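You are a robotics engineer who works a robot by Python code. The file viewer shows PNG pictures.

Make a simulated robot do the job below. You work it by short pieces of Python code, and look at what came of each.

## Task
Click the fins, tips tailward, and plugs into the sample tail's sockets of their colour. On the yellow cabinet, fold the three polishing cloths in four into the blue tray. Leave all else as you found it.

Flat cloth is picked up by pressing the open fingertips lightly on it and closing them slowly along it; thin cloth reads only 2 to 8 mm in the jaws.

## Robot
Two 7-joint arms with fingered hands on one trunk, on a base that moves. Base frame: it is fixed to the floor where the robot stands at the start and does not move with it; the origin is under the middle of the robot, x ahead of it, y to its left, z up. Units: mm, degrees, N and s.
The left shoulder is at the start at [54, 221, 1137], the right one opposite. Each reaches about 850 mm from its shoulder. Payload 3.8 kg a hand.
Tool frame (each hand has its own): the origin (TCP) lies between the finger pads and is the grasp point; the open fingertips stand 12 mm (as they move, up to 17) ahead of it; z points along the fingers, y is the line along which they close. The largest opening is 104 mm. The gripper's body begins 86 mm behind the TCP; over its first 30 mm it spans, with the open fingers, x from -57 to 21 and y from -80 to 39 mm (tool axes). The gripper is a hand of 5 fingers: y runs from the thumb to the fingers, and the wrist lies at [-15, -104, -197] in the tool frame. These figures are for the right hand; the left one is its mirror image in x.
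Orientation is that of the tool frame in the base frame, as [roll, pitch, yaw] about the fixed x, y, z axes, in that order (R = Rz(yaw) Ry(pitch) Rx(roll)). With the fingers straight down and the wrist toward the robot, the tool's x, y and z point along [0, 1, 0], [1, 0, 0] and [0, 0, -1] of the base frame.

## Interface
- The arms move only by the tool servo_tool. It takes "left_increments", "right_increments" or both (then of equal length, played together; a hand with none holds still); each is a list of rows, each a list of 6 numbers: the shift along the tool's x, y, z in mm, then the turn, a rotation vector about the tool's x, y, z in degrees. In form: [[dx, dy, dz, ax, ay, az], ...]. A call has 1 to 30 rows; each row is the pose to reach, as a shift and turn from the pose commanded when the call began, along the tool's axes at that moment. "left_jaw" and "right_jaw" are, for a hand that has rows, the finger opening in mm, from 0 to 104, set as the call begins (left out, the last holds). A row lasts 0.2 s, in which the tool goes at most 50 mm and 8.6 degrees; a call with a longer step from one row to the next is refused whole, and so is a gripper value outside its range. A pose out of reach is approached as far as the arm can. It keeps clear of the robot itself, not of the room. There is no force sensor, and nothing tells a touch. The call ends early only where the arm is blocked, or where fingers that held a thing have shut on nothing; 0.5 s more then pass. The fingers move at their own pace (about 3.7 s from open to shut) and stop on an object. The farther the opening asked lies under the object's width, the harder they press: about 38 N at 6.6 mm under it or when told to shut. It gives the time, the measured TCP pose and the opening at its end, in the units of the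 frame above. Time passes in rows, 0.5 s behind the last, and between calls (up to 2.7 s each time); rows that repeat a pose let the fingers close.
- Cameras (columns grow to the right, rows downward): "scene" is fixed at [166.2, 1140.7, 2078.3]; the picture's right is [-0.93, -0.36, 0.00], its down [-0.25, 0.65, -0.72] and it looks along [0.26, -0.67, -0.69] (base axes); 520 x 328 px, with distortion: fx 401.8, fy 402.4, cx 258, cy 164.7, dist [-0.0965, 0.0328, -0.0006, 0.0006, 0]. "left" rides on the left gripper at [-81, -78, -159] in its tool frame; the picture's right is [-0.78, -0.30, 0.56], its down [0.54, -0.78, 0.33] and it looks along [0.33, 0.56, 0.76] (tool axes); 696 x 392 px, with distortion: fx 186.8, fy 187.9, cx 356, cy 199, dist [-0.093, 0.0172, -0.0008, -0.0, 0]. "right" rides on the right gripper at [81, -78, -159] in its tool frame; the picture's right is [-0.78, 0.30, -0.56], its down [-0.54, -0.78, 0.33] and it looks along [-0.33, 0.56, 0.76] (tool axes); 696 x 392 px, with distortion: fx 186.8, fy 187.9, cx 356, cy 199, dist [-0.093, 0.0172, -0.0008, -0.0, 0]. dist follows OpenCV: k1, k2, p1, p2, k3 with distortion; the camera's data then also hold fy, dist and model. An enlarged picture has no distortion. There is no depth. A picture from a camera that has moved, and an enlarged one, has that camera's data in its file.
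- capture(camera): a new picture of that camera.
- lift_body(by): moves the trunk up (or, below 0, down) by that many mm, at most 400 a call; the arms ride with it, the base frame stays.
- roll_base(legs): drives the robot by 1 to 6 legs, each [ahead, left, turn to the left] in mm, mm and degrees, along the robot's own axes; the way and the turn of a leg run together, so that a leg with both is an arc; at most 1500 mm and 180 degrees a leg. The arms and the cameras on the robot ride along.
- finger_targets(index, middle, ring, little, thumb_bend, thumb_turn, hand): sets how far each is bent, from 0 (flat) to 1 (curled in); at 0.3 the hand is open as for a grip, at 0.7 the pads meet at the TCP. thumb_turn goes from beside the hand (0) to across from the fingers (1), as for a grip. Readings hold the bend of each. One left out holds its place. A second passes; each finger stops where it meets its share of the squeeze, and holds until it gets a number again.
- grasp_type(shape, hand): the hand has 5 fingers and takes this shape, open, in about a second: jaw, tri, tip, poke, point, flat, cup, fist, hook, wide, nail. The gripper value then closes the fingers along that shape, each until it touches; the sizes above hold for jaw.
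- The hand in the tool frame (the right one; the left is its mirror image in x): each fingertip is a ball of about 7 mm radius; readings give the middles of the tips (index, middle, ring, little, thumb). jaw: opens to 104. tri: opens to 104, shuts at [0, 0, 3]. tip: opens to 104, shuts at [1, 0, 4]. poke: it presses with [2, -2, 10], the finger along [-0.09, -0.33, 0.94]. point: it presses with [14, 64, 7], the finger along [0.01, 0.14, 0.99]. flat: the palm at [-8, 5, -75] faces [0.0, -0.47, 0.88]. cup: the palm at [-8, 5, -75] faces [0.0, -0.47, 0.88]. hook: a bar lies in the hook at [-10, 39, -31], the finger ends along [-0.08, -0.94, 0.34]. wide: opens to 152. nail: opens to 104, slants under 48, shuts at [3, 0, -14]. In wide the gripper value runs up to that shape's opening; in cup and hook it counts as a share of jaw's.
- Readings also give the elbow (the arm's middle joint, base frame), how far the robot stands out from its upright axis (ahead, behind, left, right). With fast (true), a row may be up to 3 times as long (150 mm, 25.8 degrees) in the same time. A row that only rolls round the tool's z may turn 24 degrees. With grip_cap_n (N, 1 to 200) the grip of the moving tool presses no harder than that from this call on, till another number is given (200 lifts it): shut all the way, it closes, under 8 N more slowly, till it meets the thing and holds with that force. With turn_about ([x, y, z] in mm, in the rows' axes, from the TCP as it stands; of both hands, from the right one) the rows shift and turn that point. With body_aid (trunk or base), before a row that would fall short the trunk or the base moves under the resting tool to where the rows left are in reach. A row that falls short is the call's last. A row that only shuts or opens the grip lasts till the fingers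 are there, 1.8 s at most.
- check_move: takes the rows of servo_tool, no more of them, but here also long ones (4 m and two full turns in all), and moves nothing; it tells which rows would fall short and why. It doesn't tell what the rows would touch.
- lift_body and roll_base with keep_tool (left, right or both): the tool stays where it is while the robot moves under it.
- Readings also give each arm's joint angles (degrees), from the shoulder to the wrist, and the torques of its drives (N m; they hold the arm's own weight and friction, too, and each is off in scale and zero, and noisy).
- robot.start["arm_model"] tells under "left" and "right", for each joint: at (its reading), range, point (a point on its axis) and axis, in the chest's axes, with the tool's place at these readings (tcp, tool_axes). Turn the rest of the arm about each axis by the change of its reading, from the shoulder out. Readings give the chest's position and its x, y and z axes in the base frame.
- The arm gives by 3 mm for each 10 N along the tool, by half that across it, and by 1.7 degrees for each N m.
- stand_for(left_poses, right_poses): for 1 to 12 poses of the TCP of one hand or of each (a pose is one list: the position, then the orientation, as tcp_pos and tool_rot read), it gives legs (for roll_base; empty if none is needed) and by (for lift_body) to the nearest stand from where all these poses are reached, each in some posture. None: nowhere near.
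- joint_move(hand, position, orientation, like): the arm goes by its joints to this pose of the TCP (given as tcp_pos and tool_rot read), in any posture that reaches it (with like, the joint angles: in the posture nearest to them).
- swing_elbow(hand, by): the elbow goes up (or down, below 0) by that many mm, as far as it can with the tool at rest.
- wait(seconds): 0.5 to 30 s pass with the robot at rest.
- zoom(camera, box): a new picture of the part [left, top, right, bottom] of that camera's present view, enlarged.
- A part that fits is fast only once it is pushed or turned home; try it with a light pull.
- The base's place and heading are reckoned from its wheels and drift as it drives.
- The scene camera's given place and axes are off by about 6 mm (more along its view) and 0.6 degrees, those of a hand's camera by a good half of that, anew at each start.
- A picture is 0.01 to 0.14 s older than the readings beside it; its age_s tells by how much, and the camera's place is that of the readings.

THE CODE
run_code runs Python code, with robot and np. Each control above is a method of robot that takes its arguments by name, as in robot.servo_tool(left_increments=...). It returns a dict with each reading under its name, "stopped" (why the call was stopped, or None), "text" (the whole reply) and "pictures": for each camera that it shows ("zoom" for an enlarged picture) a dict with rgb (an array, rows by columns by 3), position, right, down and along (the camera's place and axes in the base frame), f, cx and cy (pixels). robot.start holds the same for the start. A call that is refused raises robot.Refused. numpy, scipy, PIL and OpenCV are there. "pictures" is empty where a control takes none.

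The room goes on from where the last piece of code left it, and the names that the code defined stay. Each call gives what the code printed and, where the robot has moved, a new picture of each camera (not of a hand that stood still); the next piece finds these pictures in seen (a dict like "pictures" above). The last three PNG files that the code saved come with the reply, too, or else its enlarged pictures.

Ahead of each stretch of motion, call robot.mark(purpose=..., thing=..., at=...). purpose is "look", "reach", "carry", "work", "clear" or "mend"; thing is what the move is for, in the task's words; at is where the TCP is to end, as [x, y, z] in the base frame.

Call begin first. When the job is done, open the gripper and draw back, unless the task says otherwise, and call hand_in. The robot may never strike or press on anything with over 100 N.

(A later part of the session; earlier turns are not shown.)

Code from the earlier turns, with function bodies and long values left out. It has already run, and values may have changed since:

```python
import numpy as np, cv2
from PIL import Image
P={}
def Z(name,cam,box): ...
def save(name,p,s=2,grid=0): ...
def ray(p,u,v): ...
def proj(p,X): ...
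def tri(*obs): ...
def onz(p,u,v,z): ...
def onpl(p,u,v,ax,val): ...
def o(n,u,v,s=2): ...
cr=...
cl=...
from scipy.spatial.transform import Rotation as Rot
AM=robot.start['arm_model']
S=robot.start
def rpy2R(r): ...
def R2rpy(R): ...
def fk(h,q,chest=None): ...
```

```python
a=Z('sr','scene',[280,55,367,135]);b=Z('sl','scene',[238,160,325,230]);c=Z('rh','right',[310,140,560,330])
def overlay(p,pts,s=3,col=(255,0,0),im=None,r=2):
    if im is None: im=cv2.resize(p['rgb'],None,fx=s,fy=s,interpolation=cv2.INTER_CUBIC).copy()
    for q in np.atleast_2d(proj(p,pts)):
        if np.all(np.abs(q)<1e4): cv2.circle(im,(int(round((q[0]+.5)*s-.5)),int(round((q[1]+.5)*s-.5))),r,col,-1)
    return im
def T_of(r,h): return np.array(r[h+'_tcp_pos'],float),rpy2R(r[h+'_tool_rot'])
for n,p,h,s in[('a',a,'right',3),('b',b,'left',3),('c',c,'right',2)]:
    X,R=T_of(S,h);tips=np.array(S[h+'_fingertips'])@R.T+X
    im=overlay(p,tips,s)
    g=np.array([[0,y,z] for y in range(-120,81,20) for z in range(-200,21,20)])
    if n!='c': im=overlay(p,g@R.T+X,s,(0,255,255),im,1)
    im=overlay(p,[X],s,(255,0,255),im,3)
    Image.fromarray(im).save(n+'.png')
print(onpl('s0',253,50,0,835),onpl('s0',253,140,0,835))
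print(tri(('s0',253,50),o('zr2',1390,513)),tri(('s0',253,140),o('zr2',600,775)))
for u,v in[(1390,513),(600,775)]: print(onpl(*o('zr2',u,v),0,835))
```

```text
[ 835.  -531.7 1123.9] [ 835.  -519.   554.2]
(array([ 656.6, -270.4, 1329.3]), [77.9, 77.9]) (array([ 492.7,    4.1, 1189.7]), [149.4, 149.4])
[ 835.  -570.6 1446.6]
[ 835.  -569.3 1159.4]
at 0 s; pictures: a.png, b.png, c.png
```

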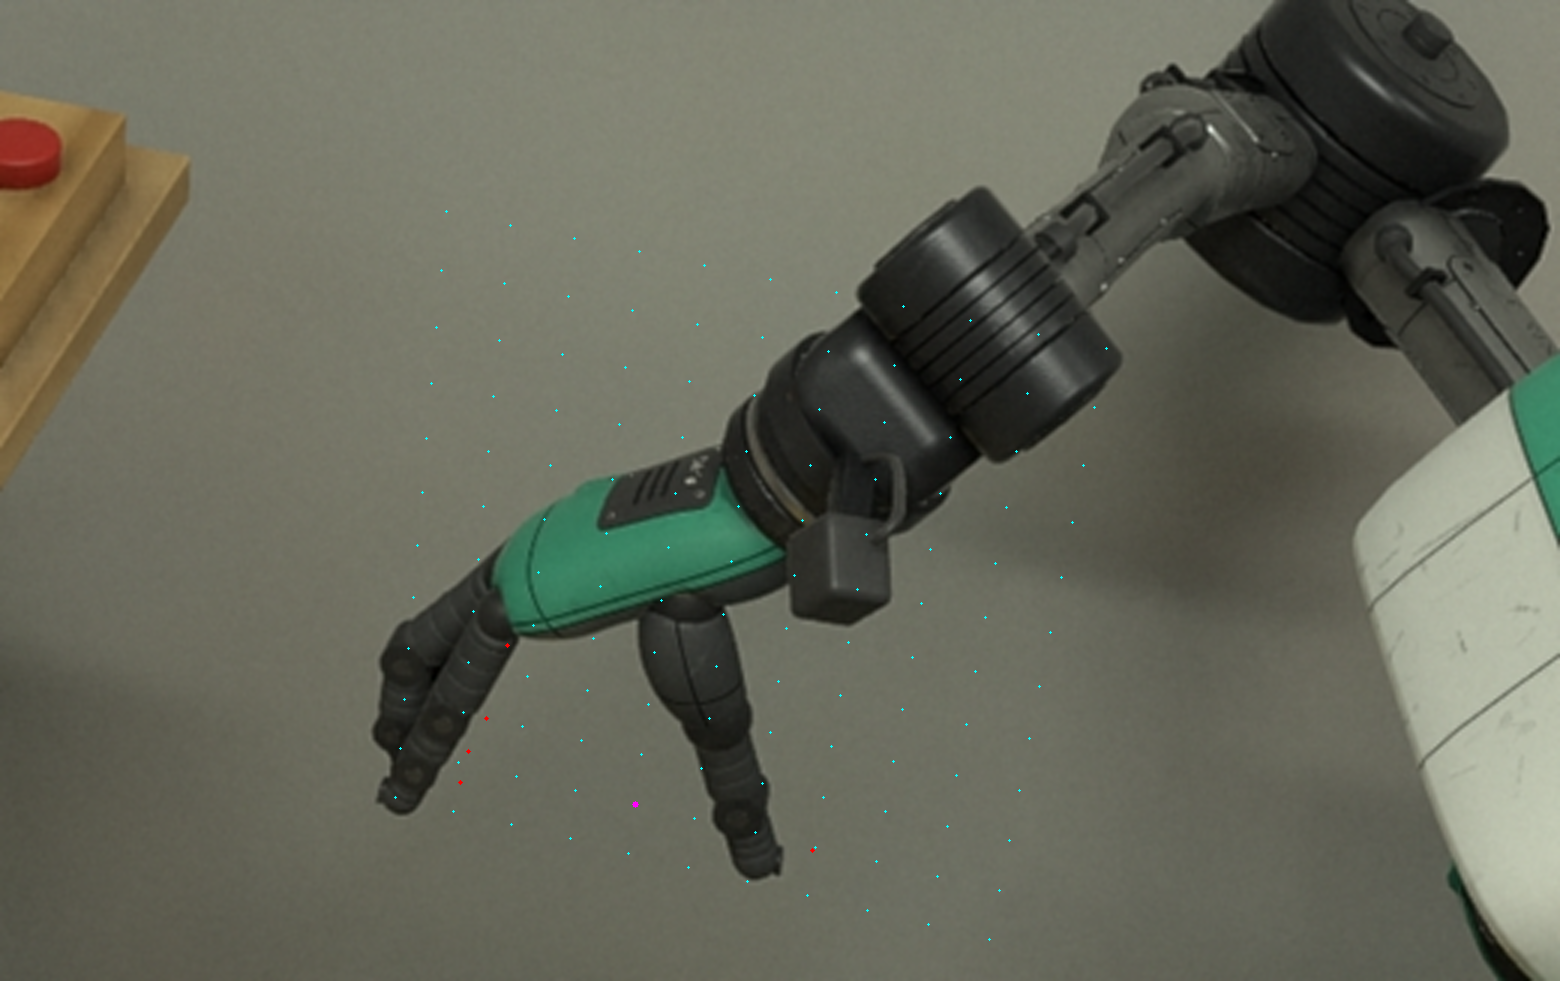

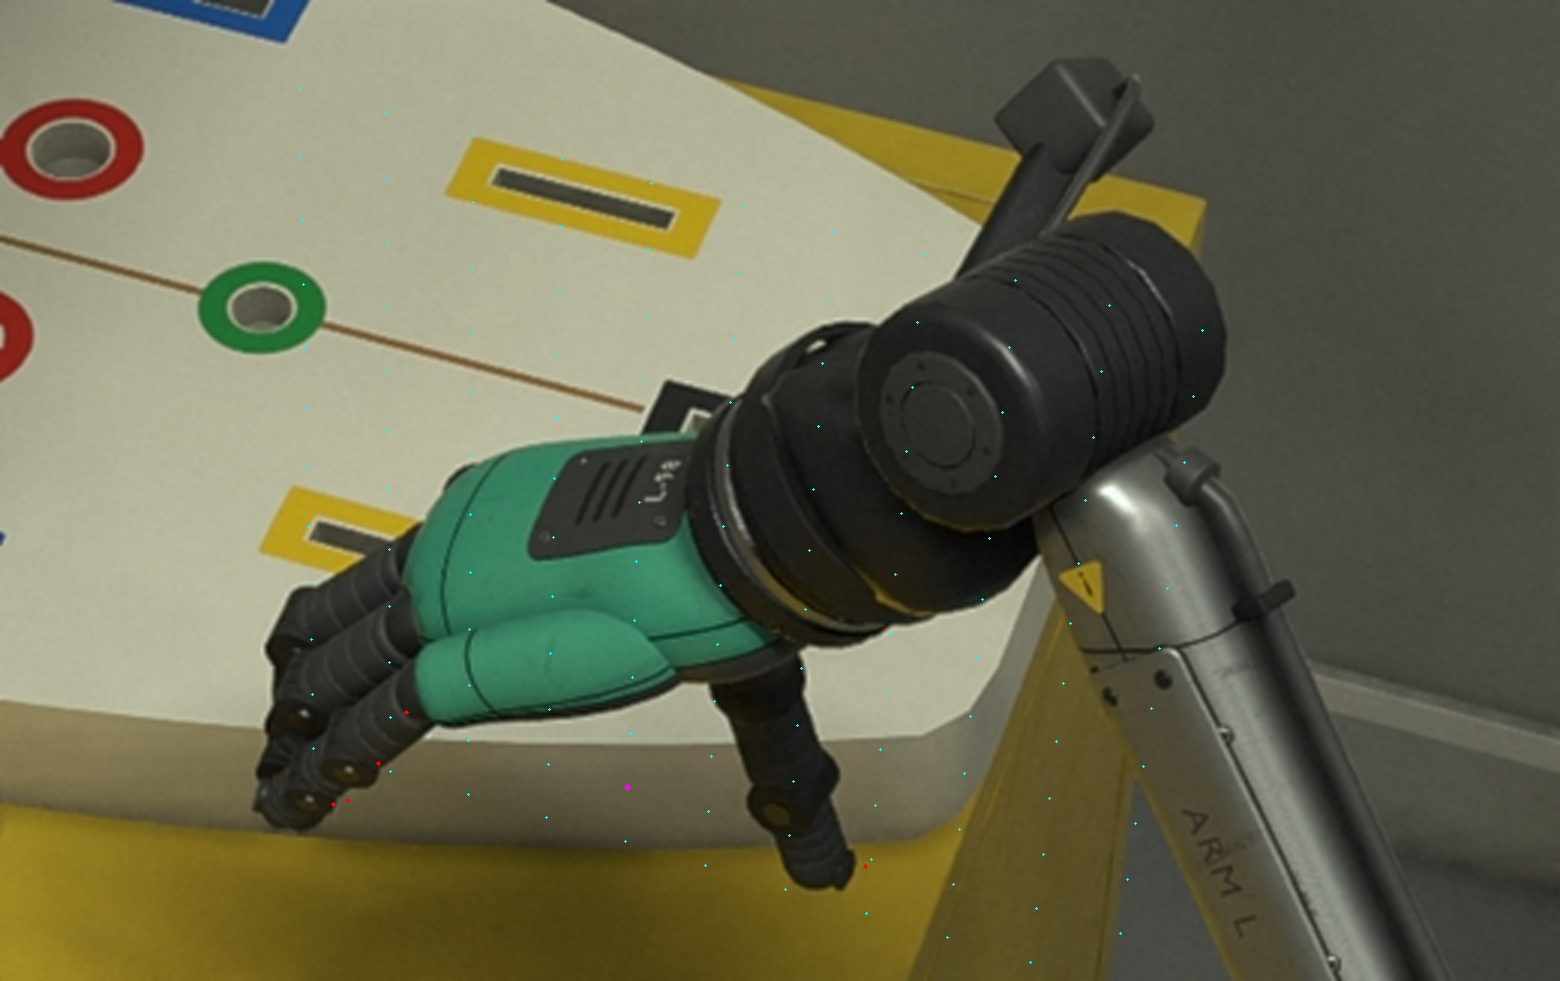

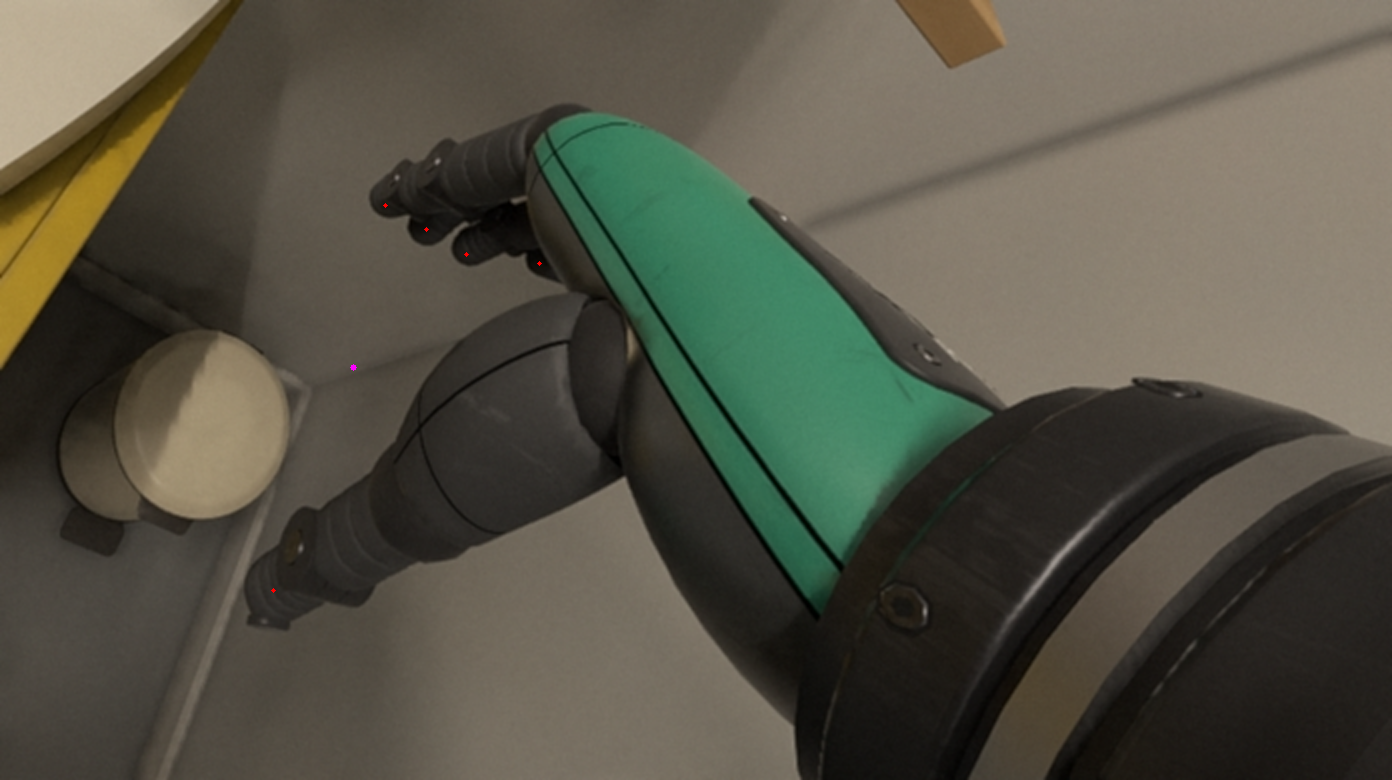

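```python
lib=r'''
import numpy as np, cv2
from scipy.spatial.transform import Rotation as Rot
from scipy.optimize import least_squares
def rv(v): return Rot.from_rotvec(np.radians(v)).as_matrix()
class BA:
    def __init__(s): s.val={};s.pri={};s.obs=[];s.extra=[]
    def var(s,n,v,sig=None):
        if n not in s.val:
            s.val[n]=float(v)
            if sig: s.pri[n]=(float(v),sig)
    def six(s,n,st,sr):
        for i in range(6): s.var(n+str(i),0,st if i<3 else sr)
    def get6(s,n,V=None):
        V=V or s.val
        a=np.array([V.get(n+str(i),0) for i in range(6)]);return a[:3],rv(a[3:])
'''
exec(lib)
META={}
def tag(name,cam,pose,TX=None,TR=None):
    p=P[name];p['cam']=cam;p['pose']=pose;p['TX']=TX;p['TR']=TR
for n in P:
    pos=P[n]['position']
    if pos[1]>1000: tag(n,'scene',None)
    else:
        h='left' if pos[1]>100 else 'right'; tag(n,h,h+'0',*T_of(S,h))
B=BA()
B.six('scene',6,.6);B.six('left',3,.35);B.six('right',3,.35)
def corr(p,V=None,mount_only=False):
    if isinstance(p,str):p=P[p]
    if p.get('corrected'): return p
    q=dict(p);C=np.c_[p['right'],p['down'],p['along']];c=np.array(p['position'],float)
    t,R=B.get6(p['cam'],V);c=c+C@t;C=C@R
    if p['pose'] and not mount_only:
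        t,R=B.get6(p['pose']+'_',V);c=R@(c-p['TX'])+p['TX']+t;C=R@C
    q.update(position=c,right=C[:,0],down=C[:,1],along=C[:,2],corrected=True);return q
LM={}
def lm(n,init,share=(None,None,None),sig=50):
    names=[share[i] or n+'.'+'xyz'[i] for i in range(3)]
    for k,v in zip(names,init): B.var(k,v,sig)
    LM[n]=lambda V,names=names:np.array([V[k] for k in names])
def handpt(n,pose,TX,TR,loc,sig=.7):
    for i in range(3): B.var(n+'.'+'xyz'[i],loc[i],sig)
    def f(V):
        t,R=B.get6(pose+'_',V);return R@TR@np.array([V[n+'.'+k] for k in 'xyz'])+TX+t
    LM[n]=f
def ob(n,oo,sig=.6):
    p=P[oo[0]]
    if p['pose']: B.six(p['pose']+'_',2,.2)
    B.obs.append((n,oo[0],oo[1],oo[2],sig))
def solve(verbose=True,thr=2):
    keys=list(B.val);
    def res(x):
        V=dict(zip(keys,x));cs={};r=[]
        for n,pn,u,v,sg in B.obs:
            if pn not in cs: cs[pn]=corr(pn,V)
            r+=list((proj(cs[pn],LM[n](V))-[u,v])/sg)
        for f in B.extra: r+=list(np.atleast_1d(f(V)))
        return np.array(r+[(V[k]-m)/sg for k,(m,sg) in B.pri.items()])
    sol=least_squares(res,[B.val[k] for k in keys],method='lm',max_nfev=40*len(keys))
    B.val=dict(zip(keys,sol.x));B.sd=dict(zip(keys,np.sqrt(np.diag(np.linalg.pinv(sol.jac.T@sol.jac)))))
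    r=sol.fun[:2*len(B.obs)].reshape(-1,2)
    if verbose:
        print('rms',np.sqrt((r**2).mean()))
        for ob_,e in zip(B.obs,r):
            if np.abs(e).max()>thr: print('  big',ob_[:2],e)
        for c in['scene','left','right']: print(c,np.array([B.val[c+str(i)] for i in range(6)]),np.array([B.sd[c+str(i)] for i in range(6)]))
def L(n): return LM[n](B.val)
# landmarks
for n,init,oo in[('redL',[667,184,947],[o('zr1',859,220),o('zl1',415,293),('z3',195,160)]),('redR',[667,104,947],[o('zr1',958,296),o('zl1',528,198),('z3',219,120),o('sl',72,149,3)]),('green',[592,144,947],[o('zr1',845,304),o('zl1',539,298),('z3',259,154),o('sl',262,307,3)])]:
    lm(n,init,(None,None,'ztail'))
    for q in oo: ob(n,q)
for k in cr:
    for i,(a,b) in enumerate(zip(cr[k],cl[k])):
        lm(k+str(i),tri(o('zr1',*a),o('zl1',*b))[0],(None,None,'ztail'));ob(k+str(i),o('zr1',*a));ob(k+str(i),o('zl1',*b))
for i,q in enumerate([(445,194),(475,138),(721,201),(694,259)]): ob('yelR%d'%i,o('sl',*q,3))
ob('yelL1',o('sl',294,487,3));ob('yelL0',o('sl',259,550,3));ob('black1',o('sl',666,381,3))
for n,init,sh,oo in[('shRt',[615,-260,1228],(None,None,'zshelf'),[o('zr2',610,651),o('zs1',1178,522,3),o('sr',190,157,3)]),
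 ('shLt',[610,734,1228],(None,None,'zshelf'),[o('zl2',449,721),o('s0',449,783,3),o('t',307,544,3)]),
 ('rackFR',[638,-239,1254],('rackx','racky','zrack'),[o('zr2',665,533),o('zs1',1114,480,3),o('sr',125,114,3)]),
 ('rackFRb',[638,-239,1228],('rackx','racky','zshelf'),[o('zr2',580,579),o('zs1',1114,548,3)]),
 ('rackFLb',[638,-23,1228],(None,None,'zshelf'),[o('zr2',189,46),o('zs1',893,872,3)]),
 ('b2tip',[696,-211,1367],(None,None,None),[o('zr2',1146,44),o('zs1',918,172,3)]),
 ('cabNR',[365,-25,900],(None,None,None),[o('zr1',888,720),o('sl',1207,201,3)][1:]),
 ]:
    lm(n,init,sh)
    for q in oo: ob(n,q,1)
XR,RR=T_of(S,'right');XL,RL=T_of(S,'left')
handpt('Ri','right0',XR,RR,[6,59,3]);handpt('Rt','right0',XR,RR,[0,-60,2]);handpt('Rm','right0',XR,RR,[-11,59,4]);handpt('Rr','right0',XR,RR,[-28,60,0])
ob('Ri',o('sr',402,793,3),1);ob('Rt',o('sr',756,857,3),1);ob('Ri',o('rh',389,199),1);ob('Rt',o('rh',272,597),1.5);ob('Rm',o('rh',427,226),1);ob('Rr',o('rh',470,248),1)
handpt('Li','left0',XL,RL,[-6,59,3]);handpt('Lt','left0',XL,RL,[0,-60,2])
ob('Lt',o('sl',822,860,3),1.5);ob('Li',o('zl1',237,565),1);ob('Lt',o('zl3',416,381),1.5)
solve()
for n in LM:
    if n[-1] not in '0123': print(n,L(n))
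for k in cr: print(k,np.mean([L(k+str(i)) for i in range(4)],0),L(k+'0')-L(k+'3'),L(k+'1')-L(k+'2'))
print({k:round(B.sd[k],1) for k in['ztail','zshelf','zrack']})
```

```text
rms 0.545296058312354
  big ('rackFRb', 'zr2') [-2.94  0.71]
scene [-0.76 -1.29 -5.56  0.06  0.56  0.49] [4.58 3.6  4.94 0.13 0.18 0.19]
left [-2.2   0.6  -0.23 -0.23  0.09  0.12] [1.   1.   1.27 0.21 0.2  0.21]
right [-0.15 -0.33  1.92 -0.37 -0.15 -0.26] [0.88 0.92 1.19 0.2  0.2  0.2 ]
redL [665.   184.19 946.05]
redR [664.92 104.03 946.05]
green [590.49 143.81 946.05]
shRt [ 605.97 -255.07 1231.68]
shLt [ 605.39  730.54 1231.68]
rackFR [ 622.45 -233.02 1256.11]
rackFRb [ 622.45 -233.02 1231.68]
rackFLb [ 622.44  -25.21 1231.68]
b2tip [ 683.51 -209.64 1365.24]
cabNR [360.36 -30.07 904.28]
Ri [ 477.3  -100.66 1106.6 ]
Rt [ 358.56 -106.84 1107.38]
Rm [ 477.68 -117.58 1105.71]
Rr [ 478.4  -134.44 1109.32]
Li [ 486.08  338.91 1035.95]
Lt [ 366.59  344.15 1036.71]
blueL [664.89 258.79 946.05] [82.49  0.6   0.  ] [80.57  0.26  0.  ]
yelL [520.58 215.39 946.05] [74.89  0.71  0.  ] [73.65  0.48  0.  ]
black [435.74 143.23 946.05] [79.17  0.6   0.  ] [79.07  0.31  0.  ]
yelR [520.77  71.66 946.05] [74.33  0.38  0.  ] [74.36  0.35  0.  ]
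blueR [665.43  29.13 946.05] [81.35  0.13  0.  ] [81.73  0.45  0.  ]
{'ztail': np.float64(1.9), 'zshelf': np.float64(1.7), 'zrack': np.float64(1.8)}
at 0 s; pictures: none, as the robot has not moved
```

```python
def C(oo): return (corr(oo[0]),oo[1],oo[2])
for n,(u,v) in dict(rFL=(890,804),rBL=(333,693),rFR=(1114,480),y1f=(395,662),y1r=(638,712),b1r=(711,650),kr=(753,584),y2r=(789,519),b2r=(856,463),tab1=(435,681),tab2=(592,711)).items(): print(n,onz(*C(o('zs1',u,v,3)),1257))
for n,(u,v) in dict(r1=(874,690),r1l=(828,692),r1r=(921,690),g=(942,595),gl=(906,595),gr=(978,595),r2=(1006,507)).items(): print(n,onz(*C(o('zs1',u,v,3)),1268))
print(tri(C(o('zr2',630,378)),C(o('zs1',1006,507,3))),tri(C(o('zr2',535,220)),C(o('zs1',942,595,3))))
Y=[-45,-86,-127,-168,-209]
for n,y,pts in[('y1',Y[0],[(395,662),(405,615),(450,552),(515,497),(595,462),(675,448),(692,464),(650,515),(622,565),(618,620),(638,712)]),('b1',Y[1],[(445,562),(490,487),(580,400),(670,357),(755,341),(774,355),(720,430),(693,490),(688,560),(711,650)]),('k',Y[2],[(590,385),(700,320),(795,298),(812,315),(731,470),(753,584)]),('y2',Y[3],[(640,342),(740,275),(830,260),(845,275),(775,390),(789,519)]),('b2',Y[4],[(608,362),(660,285),(740,215),(820,177),(905,163),(921,178),(848,270),(832,340),(856,463)])]:
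    print(n,[onpl(*C(o('zs1',u,v,3)),1,y)[[0,2]].tolist() for u,v in pts])
def topview(p,x0,x1,y0,y1,z,s=2):
    p=corr(p);xs=np.arange(x1,x0,-1/s);ys=np.arange(y1,y0,-1/s)
    Yg,Xg=np.meshgrid(ys,xs);pts=np.c_[Xg.ravel(),Yg.ravel(),np.full(Xg.size,z)]
    q=proj(p,pts).reshape(*Xg.shape,2).astype(np.float32)
    q[((pts-p['position'])@p['along']).reshape(Xg.shape)<=0]=-10
    return cv2.remap(p['rgb'],q[...,0],q[...,1],cv2.INTER_CUBIC)
def gridtop(im,x0,x1,y0,y1,s,st=50,col=(255,0,255)):
    im=im.copy();ov=im.copy()
    for x in range(int(np.ceil(x0/st)*st),int(x1)+1,st):
        v=int(round((x1-x)*s));cv2.line(ov,(0,v),(im.shape[1],v),col,1)
    for y in range(int(np.ceil(y0/st)*st),int(y1)+1,st):
        u=int(round((y1-y)*s));cv2.line(ov,(u,0),(u,im.shape[0]),col,1)
    im=cv2.addWeighted(im,.7,ov,.3,0)
    for x in range(int(np.ceil(x0/st)*st),int(x1)+1,st): cv2.putText(im,str(x),(2,int((x1-x)*s)-2),0,.4,(255,255,255),1)
    for y in range(int(np.ceil(y0/st)*st),int(y1)+1,st): cv2.putText(im,str(y),(int((y1-y)*s)+2,12),0,.4,(255,255,255),1)
    return im
Image.fromarray(gridtop(topview('zr1',340,780,-50,340,946,2.5),340,780,-50,340,2.5)).save('a.png')
Image.fromarray(gridtop(topview('z2',580,850,-60,560,1235,2.5),580,850,-60,560,2.5)).save('b.png')
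```

```text
rFL [ 622.8  -24.4 1257. ]
rBL [ 809.3  -21.9 1257. ]
rFR [ 621.8 -231.1 1257. ]
y1f [ 798.8  -45.1 1257. ]
y1r [ 715.1  -45.1 1257. ]
b1r [ 707.5  -86.4 1257. ]
kr [ 710. -128. 1257.]
y2r [ 714.2 -169.9 1257. ]
b2r [ 706.7 -211.5 1257. ]
tab1 [ 782.2  -39.3 1257. ]
tab2 [ 728.8  -40.6 1257. ]
r1 [ 644.   -66.2 1268. ]
r1l [ 657.   -60.2 1268. ]
r1r [ 630.3  -71.3 1268. ]
g [ 643.8 -125.9 1268. ]
gl [ 654.5 -121.9 1268. ]
gr [ 633.  -129.9 1268. ]
r2 [ 643.2 -184.1 1268. ]
(array([ 644.4, -188. , 1266.2]), [0.5, 0.5]) (array([ 644.8, -128.7, 1266.3]), [0.1, 0.1])
y1 [[798.7, 1257.1], [793.6, 1275.1], [776.0, 1301.1], [752.3, 1324.9], [724.8, 1342.2], [698.2, 1352.1], [692.9, 1347.8], [707.5, 1327.8], [717.7, 1308.5], [720.1, 1288.8], [715.1, 1257.1]]
b1 [[799.2, 1270.1], [781.1, 1300.6], [747.9, 1337.2], [716.9, 1357.5], [688.6, 1368.1], [682.6, 1364.6], [701.2, 1336.0], [711.1, 1313.4], [713.9, 1288.3], [707.3, 1257.3]]
k [[763.5, 1318.3], [724.4, 1348.0], [692.2, 1361.3], [686.7, 1356.6], [715.8, 1297.6], [709.6, 1257.7]]
y2 [[764.0, 1312.5], [727.9, 1342.6], [696.9, 1353.3], [691.9, 1349.1], [717.0, 1304.3], [713.4, 1258.2]]
b2 [[794.9, 1278.8], [774.4, 1310.6], [744.7, 1340.6], [716.4, 1358.7], [687.1, 1368.5], [681.6, 1364.3], [707.3, 1328.1], [713.4, 1302.1], [705.6, 1258.5]]
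at 0 s; pictures: a.png, b.png
```

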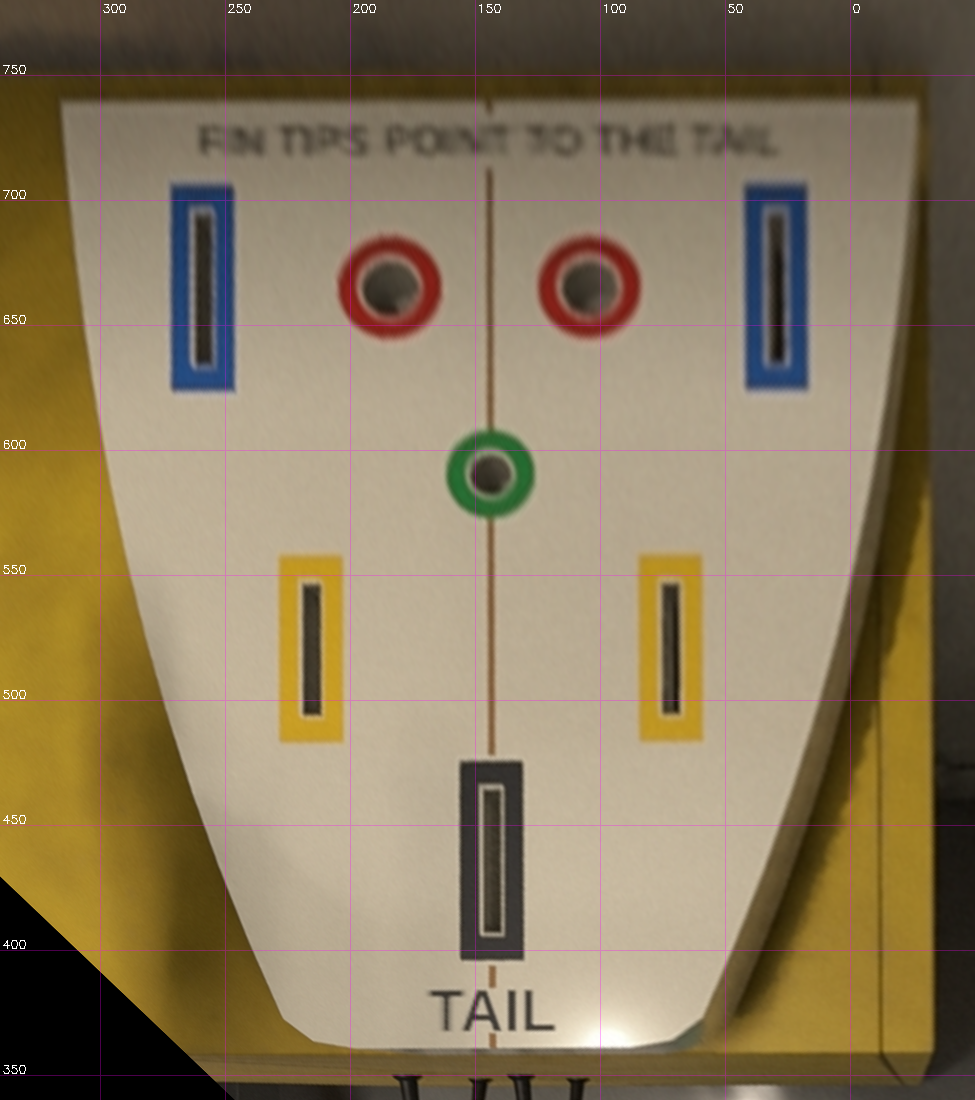

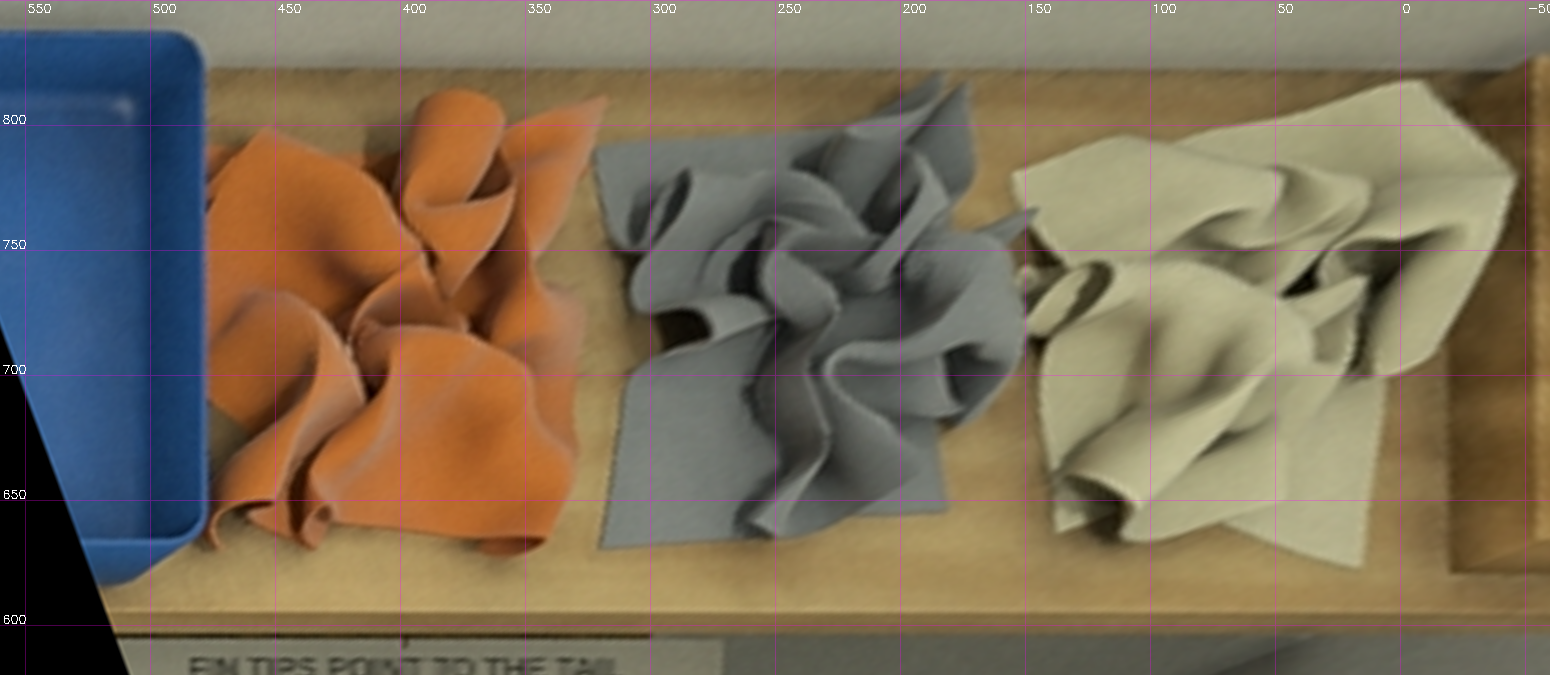

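```python
t_,R_=B.get6('right0_')
def totool(X): return ((np.array(X)-XR-t_)@(R_@RR)).round(1)
for n,a,b in[('thumb IP',(735,817),(300,548)),('thumb IP c',(738,812),(328,556)),('thumb MCP c',(717,722),(410,500)),('thumb meta mid',(690,660),(500,415)),('thumb base',(680,612),(590,372)),('idx DIP',(414,773),(403,183)),('idx PIP',(443,722),(440,170)),('idx MCP',(497,610),(548,150))]:
    X,e=tri(C(o('sr',*a,3)),C(o('rh',*b)));print(n,totool(X),e)
def ontoolx(u,v,x):
    oo,d=ray(corr('sr'),*o('sr',u,v,3)[1:]);a=totool(oo);b=d@(R_@RR);return (a+b*(x-a[0])/b[0]).round(1)
for n,u,v,x in[('meta L',640,650,3),('meta R',741,660,3),('mcp L',690,730,2),('mcp R',750,715,2),('ph L',707,780,1),('ph R',762,770,1),('mid PIP',404,660,-11),('mid DIP',392,730,-11),('mid MCP',505,565,-11),('palm',600,630,18),('palm',530,637,18),('palm',760,595,10),('wrist a',925,240,-57),('wrist b',1060,415,27),('cam',840,570,85)]: print(n,ontoolx(u,v,x))
print('strut top',tri(C(o('zr2',1000,45)),C(o('zs1',575,12,3))))
for u,v in[(640,465),(760,325),(880,190)]: 
    best=min(((tri(C(o('zr2',u,v)),C(o('zs1',575+k*(960-575),12+k*(448-12),3)))) for k in np.linspace(0,1.2,300)),key=lambda a:a[1][0]);print(best)
```

```text
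thumb IP [  7.2 -51.6 -18.3] [0.2, 0.2]
thumb IP c [ -3.1 -50.1 -12.7] [0.3, 0.3]
thumb MCP c [  7.4 -42.2 -53.1] [0.6, 0.6]
thumb meta mid [ 12.  -31.4 -77.4] [0.3, 0.3]
thumb base [ 10.4 -26.  -93. ] [0.3, 0.3]
idx DIP [ 10.8  54.3 -10.7] [0.7, 0.7]
idx PIP [ 12.8  45.4 -34.4] [0.2, 0.2]
idx MCP [ 10.   31.5 -76.3] [2.6, 2.6]
meta L [  3.  -13.5 -70.9]
meta R [  3.  -45.6 -75.3]
mcp L [  2.  -32.4 -44.1]
mcp R [  2.  -50.7 -54.7]
ph L [  1.  -39.8 -25.5]
ph R [  1.  -56.8 -34.1]
mid PIP [-11.   65.9 -37.2]
mid DIP [-11.   68.   -8.5]
mid MCP [-11.   35.5 -81.9]
palm [ 18.   -3.1 -85.8]
palm [ 18.   18.8 -77.6]
palm [  10.   -49.7 -105.4]
wrist a [ -57.   -73.3 -197.1]
wrist b [  27.  -130.8 -199.3]
cam [  85.   -83.5 -171.5]
strut top (array([ 818.9, -250.2, 1379.7]), [0.0, 0.0])
(array([ 695.3, -250.8, 1257.4]), [0.0, 0.0])
(array([ 738.7, -250.3, 1300.7]), [0.0, 0.0])
(array([ 784.1, -254.1, 1341.7]), [0.0, 0.0])
at 0 s; pictures: none, as the robot has not moved
```

```python
def RB(th,yaw=0):
    t=np.radians(th);return Rot.from_euler('z',yaw,degrees=True).as_matrix()@np.c_[[-np.sin(t),0,-np.cos(t)],[0,1,0],[np.cos(t),0,-np.sin(t)]]
def RD(yaw=0,tilt=0):
    # default fingers down, wrist toward robot; tilt>0 points the fingers forward; yaw about base z
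    return Rot.from_euler('z',yaw,degrees=True).as_matrix()@Rot.from_euler('y',-tilt,degrees=True).as_matrix()@np.c_[[0,1,0],[1,0,0],[0,0,-1.]]
def ik(h,X,R,q0,chest,w=0.02,elbz=None):
    rg=np.array(AM[h]['range']);q0=np.clip(np.array(q0,float),rg[:,0]+.5,rg[:,1]-.5)
    def f(q):
        x,T,pts=fk(h,q,chest)
        r=np.r_[x-X,3*Rot.from_matrix(T@R.T).as_rotvec(degrees=True),w*(q-q0)]
        if elbz is not None: r=np.r_[r,0.02*(pts[3,2]-elbz)]
        return r
    s=least_squares(f,q0,bounds=(rg[:,0],rg[:,1]),xtol=1e-5,ftol=1e-5)
    return s.x,np.linalg.norm(s.fun[:6]),fk(h,s.x,chest)[2]
ch0=(np.array(S['chest position']),np.array(S['chest axes']).T)
ch=(ch0[0]+[80,0,100],ch0[1])
q=S['right_joint angles']
for n,X,th in[('pre',[680,-44,1370],50),('y1',[742,-44,1308],55),('b2',[738,-211,1320],48),('mid',[520,0,1300],50),('blueL',[647,259,1025],48),('blueR',[647,29,1025],48),('black',[422,143,1010],55),('yelL',[507,215,1000],55)]:
    for ez in[1100,1200,1300]:
        qq,e,pts=ik('right',np.array(X),RB(th),q,ch,0.002,ez);print(n,qq.round(0),round(e,1),pts[3].round(0),pts[5].round(0))
    q=qq
def rows_to(X0,R0,poses):
    return [list(np.r_[R0.T@(np.array(X)-X0),Rot.from_matrix(R0.T@R).as_rotvec(degrees=True)].round(3)) for X,R in poses]
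r=robot.check_move(right_increments=rows_to(XR,RR,[([450,-100,1300],RB(60,-30)),([580,-44,1330],RB(50))]))
print(r['text']);print(r.keys())
```

```text
pre [  92.   -9.   -1.   76.   33. -111.  -68.] 0.1 [ 423. -173. 1234.] [ 565. -148. 1531.]
pre [  92.   -9.   -2.   76.   34. -110.  -68.] 0.0 [ 424. -177. 1235.] [ 565. -148. 1531.]
pre [108.  24. -49.  76.  84. -83. -51.] 0.0 [ 403. -319. 1300.] [ 565. -148. 1531.]
y1 [  92.   -8.   -1.   60.   33. -102.  -75.] 0.1 [ 424. -180. 1232.] [ 641. -148. 1478.]
y1 [  92.   -8.   -2.   60.   34. -101.  -74.] 0.0 [ 424. -182. 1233.] [ 641. -148. 1478.]
y1 [109.  21. -60.  60.  91. -76. -61.] 0.0 [ 409. -300. 1300.] [ 641. -148. 1478.]
b2 [  88.   11.    2.   68.   47. -106.  -85.] 0.1 [ 421. -278. 1215.] [ 617. -315. 1477.]
b2 [  88.   12.    0.   68.   48. -106.  -84.] 0.0 [ 420. -282. 1215.] [ 617. -315. 1477.]
b2 [112.  44. -67.  68. 107. -73. -77.] 0.0 [ 354. -404. 1300.] [ 617. -315. 1477.]
mid [  77.    2.  -22.  118.   53. -115.  -34.] 0.0 [ 415. -222. 1153.] [ 405. -104. 1461.]
mid [ 86.  20. -34. 118.  69. -99. -25.] 0.0 [ 412. -306. 1200.] [ 405. -104. 1461.]
mid [110.  40. -60. 118.  88. -74. -20.] 0.0 [ 366. -389. 1300.] [ 405. -104. 1461.]
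blueL [ 66. -14. -59.  68.  28. -57. -37.] 0.0 [ 376. -127. 1100.] [ 526.  155. 1182.]
blueL [ 91.  -7. -91.  68.  50. -42. -13.] 0.0 [ 417. -156. 1200.] [ 526.  155. 1182.]
blueL [ 115.  -14. -120.   68.   67.  -24.    7.] 0.0 [ 405. -128. 1300.] [ 526.  155. 1182.]
blueR [ 64.  31. -60. 106.  49. -55. -39.] 0.0 [ 360. -348. 1100.] [ 526.  -75. 1182.]
blueR [ 90.  37. -90. 106.  55. -39. -22.] 0.0 [ 383. -371. 1200.] [ 526.  -75. 1182.]
blueR [ 116.   31. -118.  106.   53.  -23.    1.] 0.0 [ 389. -351. 1300.] [ 526.  -75. 1182.]
black [ 70.  16. -82. 128.  28. -76.   4.] 0.0 [ 388. -274. 1100.] [ 321.   39. 1180.]
black [ 92.  16. -97. 128.  34. -66.  22.] 0.0 [ 420. -275. 1200.] [ 321.   39. 1180.]
black [ 113.   12. -109.  128.   37.  -55.   40.] 0.0 [ 418. -252. 1300.] [ 321.   39. 1180.]
yelL [ 70.   4. -78. 103.  31. -67.  -7.] 0.0 [ 393. -211. 1100.] [ 406.  111. 1170.]
yelL [ 92.   5. -96. 103.  41. -55.  12.] 0.0 [ 425. -217. 1200.] [ 406.  111. 1170.]
yelL [ 113.   -0. -112.  103.   46.  -41.   31.] 0.0 [ 419. -192. 1300.] [ 406.  111. 1170.]
every row is in reach
right fingertips at the last pose, as now bent (base frame): [[577.0, 14.0, 1324.0], [591.0, 15.0, 1334.0], [601.0, 15.0, 1348.0], [600.0, 13.0, 1372.0], [581.0, -103.0, 1329.0]]
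dict_keys(['stopped', 'text', 'every row is in reach', 'right fingertips at the last pose, as now bent (base frame)', 'pictures'])
at 0 s; pictures: scene
```

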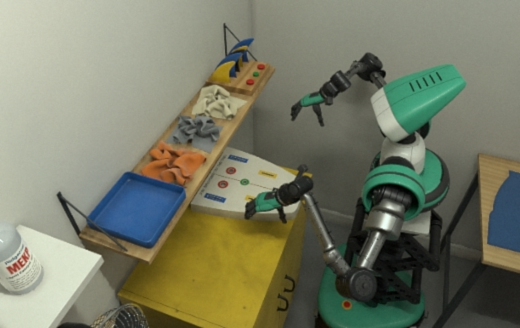

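```python
from scipy.spatial.transform import Slerp
from scipy.ndimage import gaussian_filter1d
ST={'r':S};CMD={h:T_of(S,h) for h in['left','right']};CNT={'n':0}
POSEID={'left':'left0','right':'right0'};LASTP={h:T_of(S,h) for h in['left','right']}
def upd(r,reset=()):
    if 'left_tcp_pos' in r or 'right_tcp_pos' in r:
        d=dict(ST['r']);d.update(r);ST['r']=d
    for h in reset: CMD[h]=T_of(ST['r'],h)
    return r
def cur(h): return T_of(ST['r'],h)
def chest(): return np.array(ST['r']['chest position']),np.array(ST['r']['chest axes']).T
def show(hs=('left','right')):
    r=ST['r'];print('t',r['t'],'stopped',r['stopped'],'base',r['robot x, y, heading'],'chest',r['chest position'],r['chest axes'][0])
    for h in hs: print(h,r[h+'_tcp_pos'],r[h+'_tool_rot'],'open',r[h+'_opening'],r[h+'_shape'],'q',r[h+'_joint angles'],'elb',r[h+'_elbow'],'\n   cmd-meas',(CMD[h][0]-cur(h)[0]).round(1),Rot.from_matrix(CMD[h][1]@cur(h)[1].T).as_rotvec(degrees=True).round(1),'tq',r[h+'_joint torques'])
def dense(X0,R0,wps,smooth=25,N=600):
    Xs=[np.array(X0,float)];Rs=[R0]
    for w in wps:
        X,R=w if isinstance(w,tuple) else (w,None)
        Xs.append(np.array(X,float));Rs.append(Rs[-1] if R is None else R)
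    Xs=np.array(Xs);RR_=Rot.from_matrix(Rs)
    seg=np.maximum(np.maximum(np.linalg.norm(np.diff(Xs,axis=0),axis=1),np.degrees((RR_[1:]*RR_[:-1].inv()).magnitude())*5.5),1e-3)
    s=np.r_[0,np.cumsum(seg)];u=np.linspace(0,s[-1],N)
    X=np.c_[[np.interp(u,s,Xs[:,i]) for i in range(3)]].T;Q=Slerp(s,RR_)(np.clip(u,0,s[-1])).as_quat()
    for i in range(1,N):
        if Q[i]@Q[i-1]<0:Q[i]*=-1
    if smooth and len(wps)>1:
        sg=smooth/(s[-1]/N)
        def sm(A):
            pad=np.r_[2*A[0]-A[:0:-1],A,2*A[-1]-A[-2::-1]];return gaussian_filter1d(pad,min(sg,N/5),axis=0,mode='nearest')[N-1:2*N-1]
        X=sm(X);Q=sm(Q);Q/=np.linalg.norm(Q,axis=1)[:,None]
    return X,Rot.from_quat(Q)
def sample(X,Q,n=None,v=40,w=7):
    d=np.maximum(np.linalg.norm(np.diff(X,axis=0),axis=1)/v,np.degrees((Q[1:]*Q[:-1].inv()).magnitude())/w)+1e-9
    s=np.r_[0,np.cumsum(d)]
    need=max(1,int(np.ceil(s[-1]+(1.5 if s[-1]>2 else 0)-1e-6)))
    if n is None: return need
    if n<=2: f=np.arange(1,n+1)/n
    else:
        wt=np.ones(n);wt[0]=.55;wt[-1]=.35
        if n>4: wt[-2]=.7;wt[1]=.9
        f=np.cumsum(wt)/wt.sum()
    idx=np.interp(f*s[-1],s,np.arange(len(s)))
    out=[]
    for k in idx:
        i=min(int(k),len(s)-2);a=k-i;out.append((X[i]*(1-a)+X[i+1]*a,Slerp([0,1],Q[[i,i+1]])(min(a,1)).as_matrix()))
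    return out
def plan(left=None,right=None,v=40,w=7,smooth=25,n=None,hold=0):
    D={h:dense(*CMD[h],wp,smooth) for h,wp in(('left',left),('right',right)) if wp is not None}
    n=max([n or 1]+[sample(*D[h],None,v,w) for h in D])
    out={h:sample(*D[h],n,v,w) for h in D}
    return {h:p+[p[-1]]*hold for h,p in out.items()}
def play(pl,lj=None,rj=None,**kw):
    n=len(next(iter(pl.values())));k=int(np.ceil(n/30));sz=int(np.ceil(n/k));r=None
    for i in range(0,n,sz):
        a={h+'_increments':[[float(x) for x in row] for row in rows_to(*CMD[h],p[i:i+sz])] for h,p in pl.items()}
        if i==0:
            if lj is not None:a['left_jaw']=lj
            if rj is not None:a['right_jaw']=rj
        r=upd(robot.servo_tool(**a,**kw))
        if r['stopped']:
            print('STOPPED',r['stopped']);upd(r,pl.keys());return r
        for h,p in pl.items(): CMD[h]=p[i:i+sz][-1]
    return r
def go(left=None,right=None,lj=None,rj=None,v=40,w=7,smooth=25,n=None,hold=0,sync=True,**kw):
    if sync:
        for h,wp in(('left',left),('right',right)):
            if wp is not None: CMD[h]=cur(h)
    return play(plan(left,right,v,w,smooth,n,hold),lj,rj,**kw)
def chk(left=None,right=None,v=40,w=7,smooth=25):
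    pl=plan(left,right,v,w,smooth);n=len(next(iter(pl.values())));idx=np.unique(np.linspace(0,n-1,min(n,30)).round().astype(int))
    r=robot.check_move(**{h+'_increments':[[float(x) for x in row] for row in rows_to(*CMD[h],[p[i] for i in idx])] for h,p in pl.items()})
    print(n,'rows:','\n'.join(l for l in r['text'].split('\n') if 'fingertips' not in l))
def Z(name,cam,box=None):
    r=robot.zoom(camera=cam,box=[int(round(b)) for b in box]) if box is not None else robot.capture(camera=cam)
    P[name]=r['pictures']['zoom' if box is not None else cam]
    if cam=='scene': tag(name,cam,None)
    else:
        X,R=cur(cam)
        if np.linalg.norm(X-LASTP[cam][0])>25 or Rot.from_matrix(R@LASTP[cam][1].T).magnitude()>.08:
            CNT['n']+=1;POSEID[cam]=cam+str(CNT['n']);LASTP[cam]=(X,R)
        tag(name,cam,POSEID[cam],X,R)
    return P[name]
CAMT={}
for h in['left','right']:
    p=S['pictures'][h];X,R=T_of(S,h);CAMT[h]=(R.T@(p['position']-X),R.T@np.c_[p['right'],p['down'],p['along']]);print(CAMT[h])
def fullcam(cam,X=None,R=None):
    p={k:v for k,v in S['pictures'][cam].items()};p['cam']=cam;p['pose']=None;p.pop('corrected',None)
    if cam!='scene':
        if X is None:X,R=cur(cam)
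        Cm=R@CAMT[cam][1];p.update(position=X+R@CAMT[cam][0],right=Cm[:,0],down=Cm[:,1],along=Cm[:,2])
    return corr(p)
def ZA(name,cam,X,half=None,px=None):
    p=fullcam(cam);u,v=proj(p,X);H,W=p['rgb'].shape[:2]
    hw=px or max(half*p['f']/((np.array(X)-p['position'])@p['along']),H/12);hh=hw;hw=hh*W/H
    u=np.clip(u,hw,W-hw);v=np.clip(v,hh,H-hh)
    return Z(name,cam,[max(0,u-hw),max(0,v-hh),min(W,u+hw),min(H,v+hh)])
robot.mark(purpose='reach',thing='fins',at=[498,-108,1260])
r=upd(robot.lift_body(by=150),['left','right']);show()
r=upd(robot.roll_base(legs=[[80,0,0]]),['left','right']);show();print(r['text'])
```

```text
(array([ -81.44,  -78.79, -159.32]), array([[-0.78,  0.53,  0.33],
       [-0.3 , -0.78,  0.56],
       [ 0.56,  0.33,  0.76]]))
(array([  81.45,  -77.4 , -158.56]), array([[-0.77, -0.54, -0.33],
       [ 0.3 , -0.78,  0.56],
       [-0.56,  0.33,  0.76]]))
t 2.4 stopped None base [-1.2, -0.1, -0.1] chest [-22.7, 0.0, 1294.9] [0.9997, -0.0001, -0.0237]
left [426.7, 346.6, 1187.6] [-179.8, -0.5, 90.2] open 103.9 jaw q [22.3, 66.1, 6.1, 123.4, 64.4, -94.0, 27.7] elb [85.9, 489.2, 1197.0] 
   cmd-meas [0. 0. 0.] [0. 0. 0.] tq [8.41, 12.55, 5.86, 0.6, -0.44, 0.52, 0.05]
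right [419.1, -108.4, 1259.2] [179.7, -0.2, 89.8] open 103.7 jaw q [85.7, 42.3, -53.8, 122.6, 65.6, -108.9, 66.4] elb [249.1, -399.9, 1288.9] 
   cmd-meas [0. 0. 0.] [0. 0. 0.] tq [16.52, 0.19, 7.14, -0.56, -0.36, 0.35, 0.02]
t 7.8 stopped stopped in leg 1: the robot was blocked; the commanded pose is now the measured one base [53.4, -2.7, 0.0] chest [32.8, -0.0, 1295.0] [0.9997, 0.0006, -0.0254]
left [482.0, 346.5, 1187.4] [-179.8, -0.5, 90.2] open 103.9 jaw q [22.6, 66.1, 5.9, 123.3, 64.4, -94.1, 27.8] elb [139.1, 489.0, 1197.2] 
   cmd-meas [0. 0. 0.] [0. 0. 0.] tq [8.53, 12.47, 6.04, 0.75, -0.41, 0.57, 0.05]
right [474.4, -107.8, 1259.5] [179.8, -0.2, 89.8] open 103.7 jaw q [85.9, 42.2, -53.8, 122.5, 65.6, -109.0, 66.4] elb [304.0, -400.1, 1289.8] 
   cmd-meas [0. 0. 0.] [0. 0. 0.] tq [16.24, 0.39, 7.01, -0.45, -0.38, 0.38, -0.01]
t: 7.8
left_tcp_pos: [482.0, 346.5, 1187.4]
left_tool_rot: [-179.8, -0.5, 90.2]
left_opening: 103.9
left_shape: jaw
left_bend: [0.3, 0.3, 0.3, 0.3, 0.3, 0.97]
left_fingertips: [[-5.3, 57.9, 3.1], [10.8, 58.9, 4.2], [27.8, 60.0, -0.8], [43.4, 57.1, -18.6], [0.6, -58.9, 2.4]]
left_joint angles: [22.6, 66.1, 5.9, 123.3, 64.4, -94.1, 27.8]
left_joint torques: [8.53, 12.47, 6.04, 0.75, -0.41, 0.57, 0.05]
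left_elbow: [139.1, 489.0, 1197.2]
right_tcp_pos: [474.4, -107.8, 1259.5]
right_tool_rot: [179.8, -0.2, 89.8]
right_opening: 103.7
right_shape: jaw
right_bend: [0.3, 0.3, 0.3, 0.3, 0.3, 0.97]
right_fingertips: [[6.4, 57.2, 3.0], [-11.2, 59.7, 3.4], [-27.4, 58.6, 0.7], [-43.1, 57.8, -18.6], [-0.3, -59.0, 1.7]]
right_joint angles: [85.9, 42.2, -53.8, 122.5, 65.6, -109.0, 66.4]
right_joint torques: [16.24, 0.39, 7.01, -0.45, -0.38, 0.38, -0.01]
right_elbow: [304.0, -400.1, 1289.8]
trunk travel left (down, up): [-365.0, 91.0]
robot x, y, heading: [53.4, -2.7, 0.0]
stands out: [500.0, 360.0, 570.0, 470.0]
chest position: [32.8, -0.0, 1295.0]
chest axes: [[0.9997, 0.0006, -0.0254], [-0.0006, 1.0, -0.0001], [0.0254, 0.0001, 0.9997]]
stopped in leg 1: the robot was blocked; the commanded pose is now the measured one
at 8 s; pictures: scene, right, left
```

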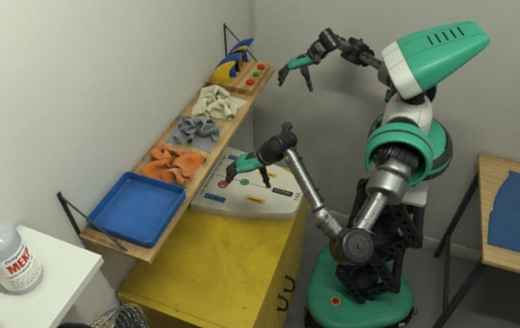

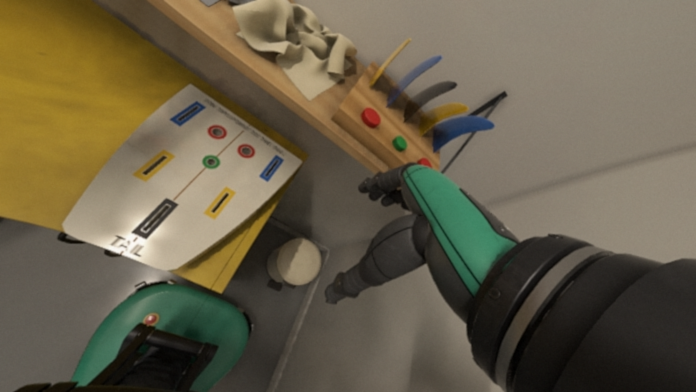

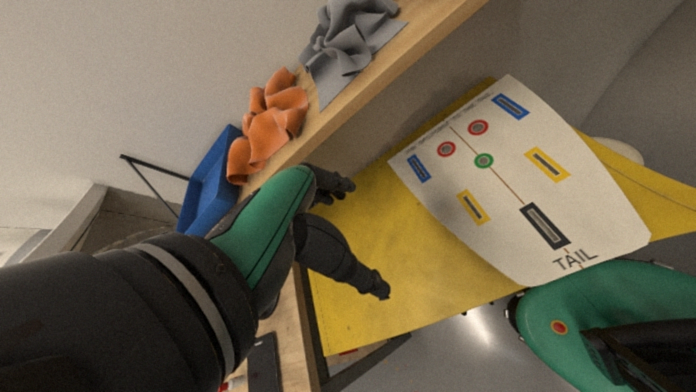

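```python
LASTP={h:(np.zeros(3),np.eye(3)) for h in LASTP}
Z('s1','scene')
d=np.abs(P['s1']['rgb'].astype(int)-P['s0']['rgb']).sum(2)
save('a',Z('t1','scene',[260,220,430,328]),2)
save('b',Z('r1a','right',[100,70,340,270]),2)
save('c',Z('r1b','right',[320,20,520,185]),2)
Z('l1a','left',[380,65,660,290])
print(proj(corr('r1a'),[L('redL'),L('green'),L('black2')])*2+.5)
```

```text
[[716.28 255.87]
 [696.24 364.56]
 [416.93 651.66]]
at 8 s; pictures: a.png, b.png, c.png
```

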